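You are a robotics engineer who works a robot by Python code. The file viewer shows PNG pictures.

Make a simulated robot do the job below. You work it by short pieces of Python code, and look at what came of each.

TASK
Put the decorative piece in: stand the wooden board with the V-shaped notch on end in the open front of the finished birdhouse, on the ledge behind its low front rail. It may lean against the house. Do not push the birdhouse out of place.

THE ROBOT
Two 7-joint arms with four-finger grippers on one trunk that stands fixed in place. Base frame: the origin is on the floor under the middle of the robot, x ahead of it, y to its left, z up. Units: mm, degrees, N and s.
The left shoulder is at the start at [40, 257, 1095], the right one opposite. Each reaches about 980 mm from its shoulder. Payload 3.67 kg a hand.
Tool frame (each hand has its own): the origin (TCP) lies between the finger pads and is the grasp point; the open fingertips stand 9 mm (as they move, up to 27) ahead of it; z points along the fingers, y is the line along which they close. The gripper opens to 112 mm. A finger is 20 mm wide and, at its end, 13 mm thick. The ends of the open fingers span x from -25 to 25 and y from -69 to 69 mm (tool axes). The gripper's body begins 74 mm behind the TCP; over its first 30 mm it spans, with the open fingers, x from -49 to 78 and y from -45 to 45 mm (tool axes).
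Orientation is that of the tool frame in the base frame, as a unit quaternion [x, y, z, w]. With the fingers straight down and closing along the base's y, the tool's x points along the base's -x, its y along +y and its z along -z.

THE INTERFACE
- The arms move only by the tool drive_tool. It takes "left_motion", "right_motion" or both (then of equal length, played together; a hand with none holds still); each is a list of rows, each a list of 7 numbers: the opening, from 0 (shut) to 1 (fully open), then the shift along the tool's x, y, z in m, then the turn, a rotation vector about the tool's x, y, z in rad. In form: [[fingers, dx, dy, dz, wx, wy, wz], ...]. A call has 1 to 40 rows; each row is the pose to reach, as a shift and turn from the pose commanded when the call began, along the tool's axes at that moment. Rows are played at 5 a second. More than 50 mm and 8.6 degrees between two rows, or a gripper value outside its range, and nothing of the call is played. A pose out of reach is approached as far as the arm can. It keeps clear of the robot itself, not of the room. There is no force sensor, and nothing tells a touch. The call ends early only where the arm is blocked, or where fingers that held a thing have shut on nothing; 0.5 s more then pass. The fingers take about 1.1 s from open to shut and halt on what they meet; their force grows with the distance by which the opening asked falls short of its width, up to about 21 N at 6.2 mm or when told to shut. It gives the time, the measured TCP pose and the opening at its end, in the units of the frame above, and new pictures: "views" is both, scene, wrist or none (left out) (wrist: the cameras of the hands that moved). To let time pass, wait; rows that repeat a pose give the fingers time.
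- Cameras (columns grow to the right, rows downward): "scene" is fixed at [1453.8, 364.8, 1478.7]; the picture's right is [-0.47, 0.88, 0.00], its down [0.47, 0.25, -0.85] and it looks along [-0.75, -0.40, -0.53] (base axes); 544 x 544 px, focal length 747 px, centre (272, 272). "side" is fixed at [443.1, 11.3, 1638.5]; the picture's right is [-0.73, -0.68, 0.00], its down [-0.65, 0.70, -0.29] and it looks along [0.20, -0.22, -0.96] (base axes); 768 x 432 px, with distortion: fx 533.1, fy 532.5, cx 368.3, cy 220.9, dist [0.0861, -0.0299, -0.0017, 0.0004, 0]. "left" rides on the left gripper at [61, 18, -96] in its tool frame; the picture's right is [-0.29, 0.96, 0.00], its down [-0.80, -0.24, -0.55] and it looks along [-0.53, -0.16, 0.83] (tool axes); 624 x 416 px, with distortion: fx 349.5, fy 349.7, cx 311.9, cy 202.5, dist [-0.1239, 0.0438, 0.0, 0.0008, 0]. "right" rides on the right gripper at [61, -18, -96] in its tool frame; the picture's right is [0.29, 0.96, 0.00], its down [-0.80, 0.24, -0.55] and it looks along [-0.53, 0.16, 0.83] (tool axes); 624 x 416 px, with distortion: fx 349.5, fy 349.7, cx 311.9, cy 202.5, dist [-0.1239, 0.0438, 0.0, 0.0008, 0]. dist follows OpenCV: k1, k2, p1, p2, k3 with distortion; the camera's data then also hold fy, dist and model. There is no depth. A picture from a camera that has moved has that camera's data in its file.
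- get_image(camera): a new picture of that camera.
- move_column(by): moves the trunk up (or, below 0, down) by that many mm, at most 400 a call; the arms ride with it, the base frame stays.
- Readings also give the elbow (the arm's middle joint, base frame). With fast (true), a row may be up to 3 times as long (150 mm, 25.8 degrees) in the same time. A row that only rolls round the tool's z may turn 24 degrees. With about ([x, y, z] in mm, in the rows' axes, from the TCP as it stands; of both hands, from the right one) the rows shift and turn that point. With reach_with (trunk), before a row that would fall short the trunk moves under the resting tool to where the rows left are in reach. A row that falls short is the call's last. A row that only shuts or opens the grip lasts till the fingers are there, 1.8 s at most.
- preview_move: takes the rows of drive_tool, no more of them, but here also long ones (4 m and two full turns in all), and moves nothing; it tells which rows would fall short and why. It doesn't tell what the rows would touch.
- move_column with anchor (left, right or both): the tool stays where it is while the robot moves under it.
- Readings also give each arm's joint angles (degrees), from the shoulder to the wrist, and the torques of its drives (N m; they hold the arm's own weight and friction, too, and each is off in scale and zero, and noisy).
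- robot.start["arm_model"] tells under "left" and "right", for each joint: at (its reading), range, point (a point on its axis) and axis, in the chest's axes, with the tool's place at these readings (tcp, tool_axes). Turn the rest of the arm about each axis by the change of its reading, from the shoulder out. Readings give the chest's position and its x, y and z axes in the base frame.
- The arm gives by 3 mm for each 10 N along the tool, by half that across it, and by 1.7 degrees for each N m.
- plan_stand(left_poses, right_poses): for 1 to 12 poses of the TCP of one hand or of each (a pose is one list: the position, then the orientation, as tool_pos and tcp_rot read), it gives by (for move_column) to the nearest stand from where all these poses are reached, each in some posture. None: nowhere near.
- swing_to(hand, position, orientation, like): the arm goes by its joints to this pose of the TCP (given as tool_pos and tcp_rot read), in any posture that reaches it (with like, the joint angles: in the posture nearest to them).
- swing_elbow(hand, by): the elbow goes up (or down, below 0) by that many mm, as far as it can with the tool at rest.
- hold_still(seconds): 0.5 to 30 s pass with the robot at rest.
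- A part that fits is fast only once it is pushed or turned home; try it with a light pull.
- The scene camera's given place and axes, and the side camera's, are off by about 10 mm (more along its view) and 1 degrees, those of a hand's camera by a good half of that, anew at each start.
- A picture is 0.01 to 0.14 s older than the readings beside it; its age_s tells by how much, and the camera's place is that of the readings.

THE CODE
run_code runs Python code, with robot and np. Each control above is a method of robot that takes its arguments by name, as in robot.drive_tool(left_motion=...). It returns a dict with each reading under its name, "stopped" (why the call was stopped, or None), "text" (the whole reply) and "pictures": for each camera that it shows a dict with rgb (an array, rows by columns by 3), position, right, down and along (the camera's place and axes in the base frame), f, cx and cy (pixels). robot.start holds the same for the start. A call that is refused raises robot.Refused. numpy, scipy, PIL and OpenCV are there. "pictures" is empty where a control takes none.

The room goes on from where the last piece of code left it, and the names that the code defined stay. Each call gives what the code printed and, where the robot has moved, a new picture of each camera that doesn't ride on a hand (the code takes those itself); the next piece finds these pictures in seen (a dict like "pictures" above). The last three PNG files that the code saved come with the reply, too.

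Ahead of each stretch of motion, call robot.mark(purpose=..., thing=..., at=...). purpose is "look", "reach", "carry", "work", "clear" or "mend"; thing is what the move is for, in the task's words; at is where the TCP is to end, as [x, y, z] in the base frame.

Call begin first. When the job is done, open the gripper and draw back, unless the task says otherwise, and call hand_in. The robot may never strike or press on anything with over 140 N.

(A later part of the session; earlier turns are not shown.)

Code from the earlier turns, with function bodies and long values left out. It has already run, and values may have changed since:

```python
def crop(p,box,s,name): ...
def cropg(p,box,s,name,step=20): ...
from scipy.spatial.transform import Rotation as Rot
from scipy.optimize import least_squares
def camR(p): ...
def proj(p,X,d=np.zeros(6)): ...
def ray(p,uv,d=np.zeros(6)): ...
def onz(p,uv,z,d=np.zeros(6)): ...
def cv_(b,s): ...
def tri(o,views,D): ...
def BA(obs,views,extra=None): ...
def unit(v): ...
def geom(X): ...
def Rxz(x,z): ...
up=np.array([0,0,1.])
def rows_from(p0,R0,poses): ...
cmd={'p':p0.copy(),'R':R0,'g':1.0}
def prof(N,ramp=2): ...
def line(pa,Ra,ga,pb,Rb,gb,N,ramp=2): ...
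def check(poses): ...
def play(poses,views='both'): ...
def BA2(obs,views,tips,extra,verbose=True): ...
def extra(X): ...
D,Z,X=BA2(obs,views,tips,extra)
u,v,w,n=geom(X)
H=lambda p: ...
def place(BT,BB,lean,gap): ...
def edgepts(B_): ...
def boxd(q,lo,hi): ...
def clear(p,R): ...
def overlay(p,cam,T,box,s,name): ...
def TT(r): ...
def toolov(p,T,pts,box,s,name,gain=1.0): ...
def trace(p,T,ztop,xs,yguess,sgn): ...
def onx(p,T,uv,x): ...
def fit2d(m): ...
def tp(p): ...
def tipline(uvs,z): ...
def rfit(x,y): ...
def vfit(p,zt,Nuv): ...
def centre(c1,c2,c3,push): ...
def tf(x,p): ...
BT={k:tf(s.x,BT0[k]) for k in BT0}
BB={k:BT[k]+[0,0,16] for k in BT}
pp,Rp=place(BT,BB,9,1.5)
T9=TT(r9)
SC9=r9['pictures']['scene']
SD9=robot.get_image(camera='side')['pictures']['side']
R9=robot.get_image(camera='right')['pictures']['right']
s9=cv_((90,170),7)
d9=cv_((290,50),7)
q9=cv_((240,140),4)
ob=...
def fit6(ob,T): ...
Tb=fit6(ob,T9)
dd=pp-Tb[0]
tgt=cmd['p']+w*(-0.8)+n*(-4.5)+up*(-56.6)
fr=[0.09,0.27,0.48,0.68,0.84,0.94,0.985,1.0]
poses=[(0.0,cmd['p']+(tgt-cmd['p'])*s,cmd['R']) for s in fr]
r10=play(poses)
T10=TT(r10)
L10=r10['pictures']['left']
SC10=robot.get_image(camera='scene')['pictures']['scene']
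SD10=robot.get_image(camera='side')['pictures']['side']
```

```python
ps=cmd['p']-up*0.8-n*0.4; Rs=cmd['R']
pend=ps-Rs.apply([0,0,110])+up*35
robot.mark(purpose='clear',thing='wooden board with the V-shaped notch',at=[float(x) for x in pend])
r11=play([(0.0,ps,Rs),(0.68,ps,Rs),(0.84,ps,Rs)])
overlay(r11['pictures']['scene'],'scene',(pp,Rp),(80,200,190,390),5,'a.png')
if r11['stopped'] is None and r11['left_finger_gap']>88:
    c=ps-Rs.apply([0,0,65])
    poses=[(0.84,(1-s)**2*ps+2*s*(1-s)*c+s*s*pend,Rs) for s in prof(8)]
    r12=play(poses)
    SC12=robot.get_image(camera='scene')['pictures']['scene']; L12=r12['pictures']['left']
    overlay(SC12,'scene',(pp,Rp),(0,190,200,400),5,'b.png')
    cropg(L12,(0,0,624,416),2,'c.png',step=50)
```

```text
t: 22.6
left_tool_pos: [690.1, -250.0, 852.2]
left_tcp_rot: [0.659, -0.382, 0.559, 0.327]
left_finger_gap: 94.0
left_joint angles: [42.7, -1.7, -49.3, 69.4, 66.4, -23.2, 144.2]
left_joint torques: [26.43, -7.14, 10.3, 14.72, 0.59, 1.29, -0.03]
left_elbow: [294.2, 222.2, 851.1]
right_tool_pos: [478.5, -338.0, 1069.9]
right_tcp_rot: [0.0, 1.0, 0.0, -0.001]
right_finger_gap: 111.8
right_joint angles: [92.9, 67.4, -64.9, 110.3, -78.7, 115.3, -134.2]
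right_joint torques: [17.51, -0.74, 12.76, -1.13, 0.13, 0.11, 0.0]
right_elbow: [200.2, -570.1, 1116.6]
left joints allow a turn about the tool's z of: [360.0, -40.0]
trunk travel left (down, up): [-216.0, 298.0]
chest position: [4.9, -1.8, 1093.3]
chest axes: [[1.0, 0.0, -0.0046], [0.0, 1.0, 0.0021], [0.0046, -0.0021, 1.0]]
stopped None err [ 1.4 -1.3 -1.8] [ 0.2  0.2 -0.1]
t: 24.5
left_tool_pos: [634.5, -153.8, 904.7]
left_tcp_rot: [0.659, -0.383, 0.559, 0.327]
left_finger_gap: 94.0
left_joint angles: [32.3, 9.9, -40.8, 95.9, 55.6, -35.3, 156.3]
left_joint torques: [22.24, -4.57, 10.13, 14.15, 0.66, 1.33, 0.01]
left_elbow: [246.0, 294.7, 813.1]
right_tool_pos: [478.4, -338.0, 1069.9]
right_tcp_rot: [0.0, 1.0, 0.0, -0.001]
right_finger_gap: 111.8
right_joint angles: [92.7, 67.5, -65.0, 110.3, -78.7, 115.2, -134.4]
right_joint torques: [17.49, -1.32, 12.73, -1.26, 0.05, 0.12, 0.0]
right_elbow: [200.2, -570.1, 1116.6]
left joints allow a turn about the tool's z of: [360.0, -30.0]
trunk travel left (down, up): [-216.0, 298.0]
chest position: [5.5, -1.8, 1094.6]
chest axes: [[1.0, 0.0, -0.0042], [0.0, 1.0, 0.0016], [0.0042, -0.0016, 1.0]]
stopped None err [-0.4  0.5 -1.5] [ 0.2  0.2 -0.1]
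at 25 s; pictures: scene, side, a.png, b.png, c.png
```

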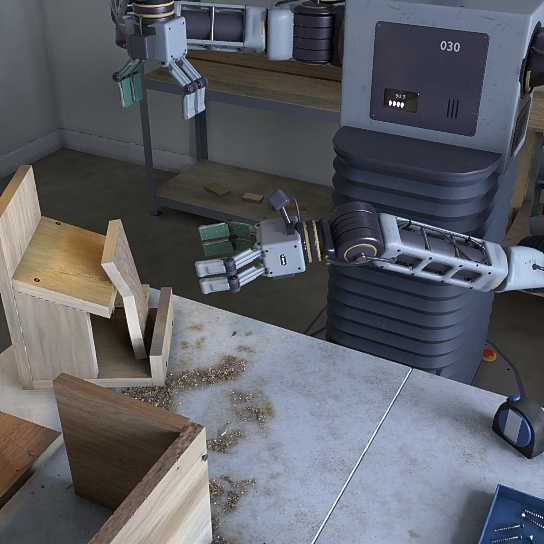

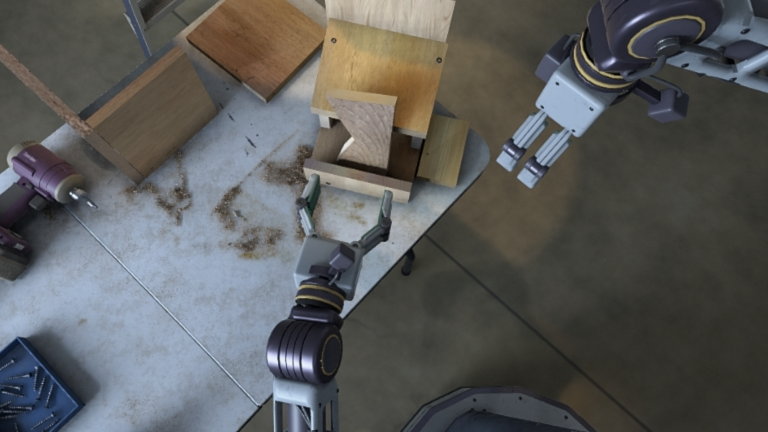

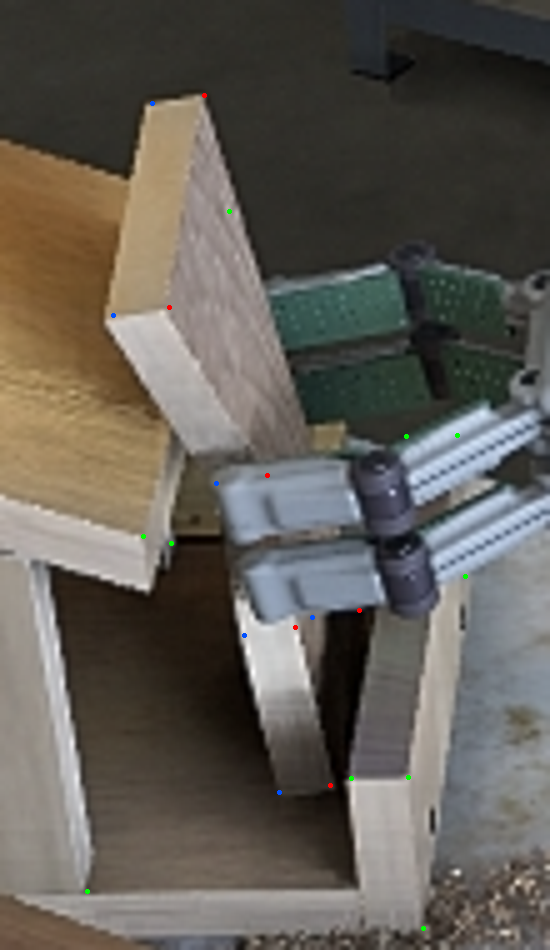

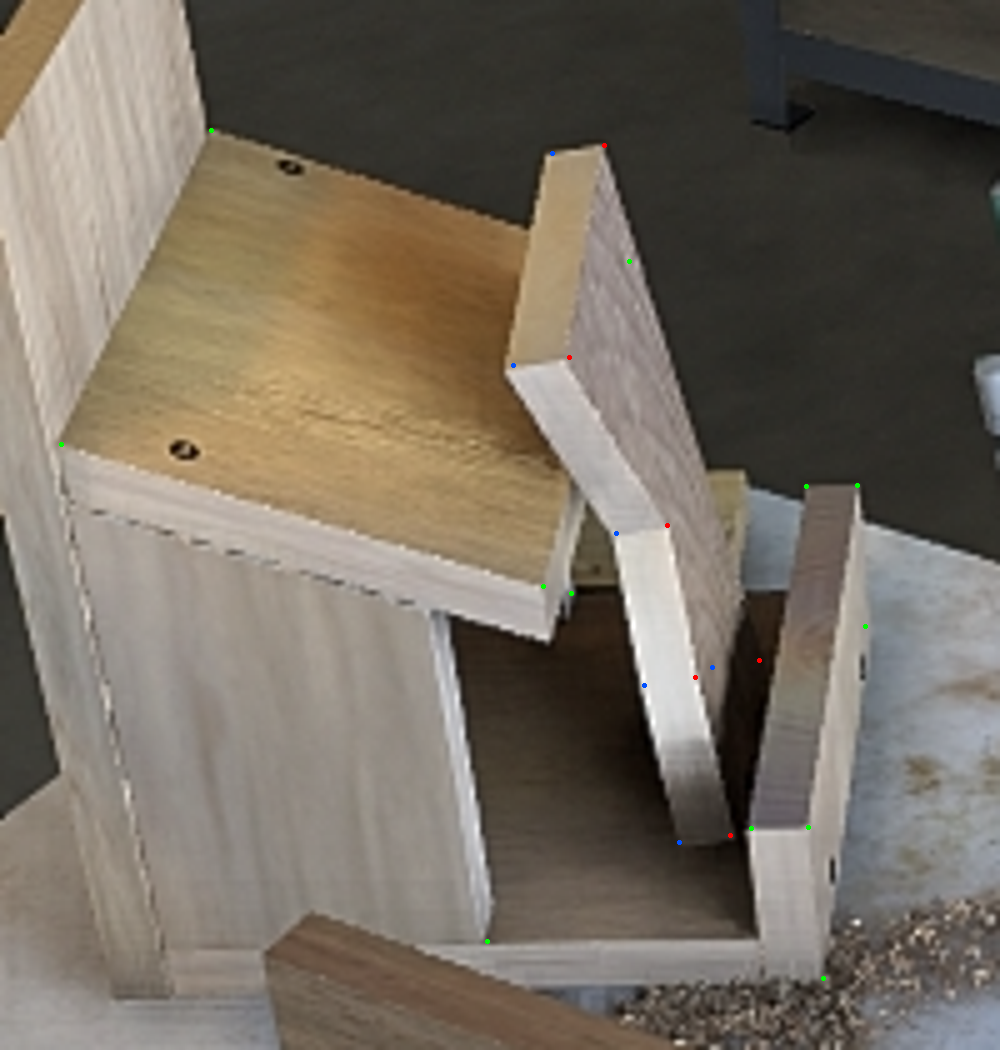

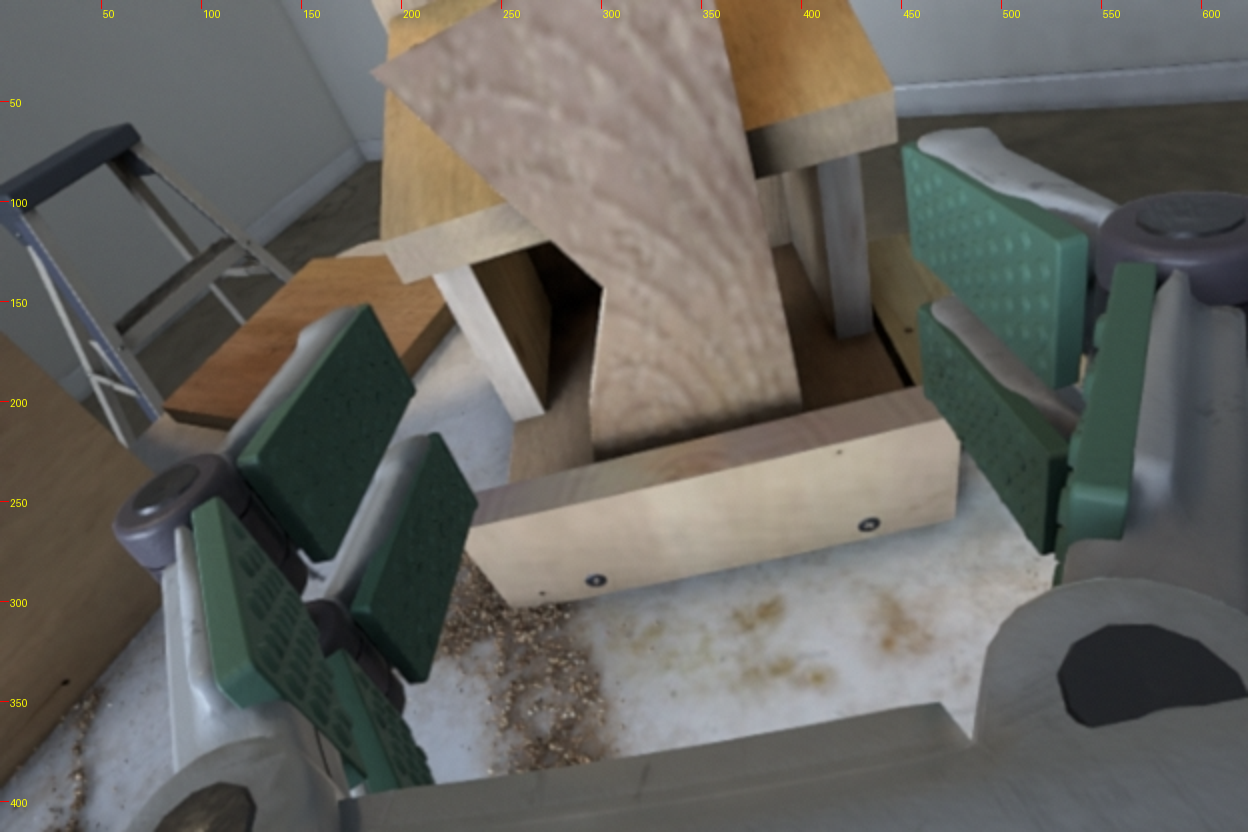

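Request:
hand_in()

```text
Handed in.
```

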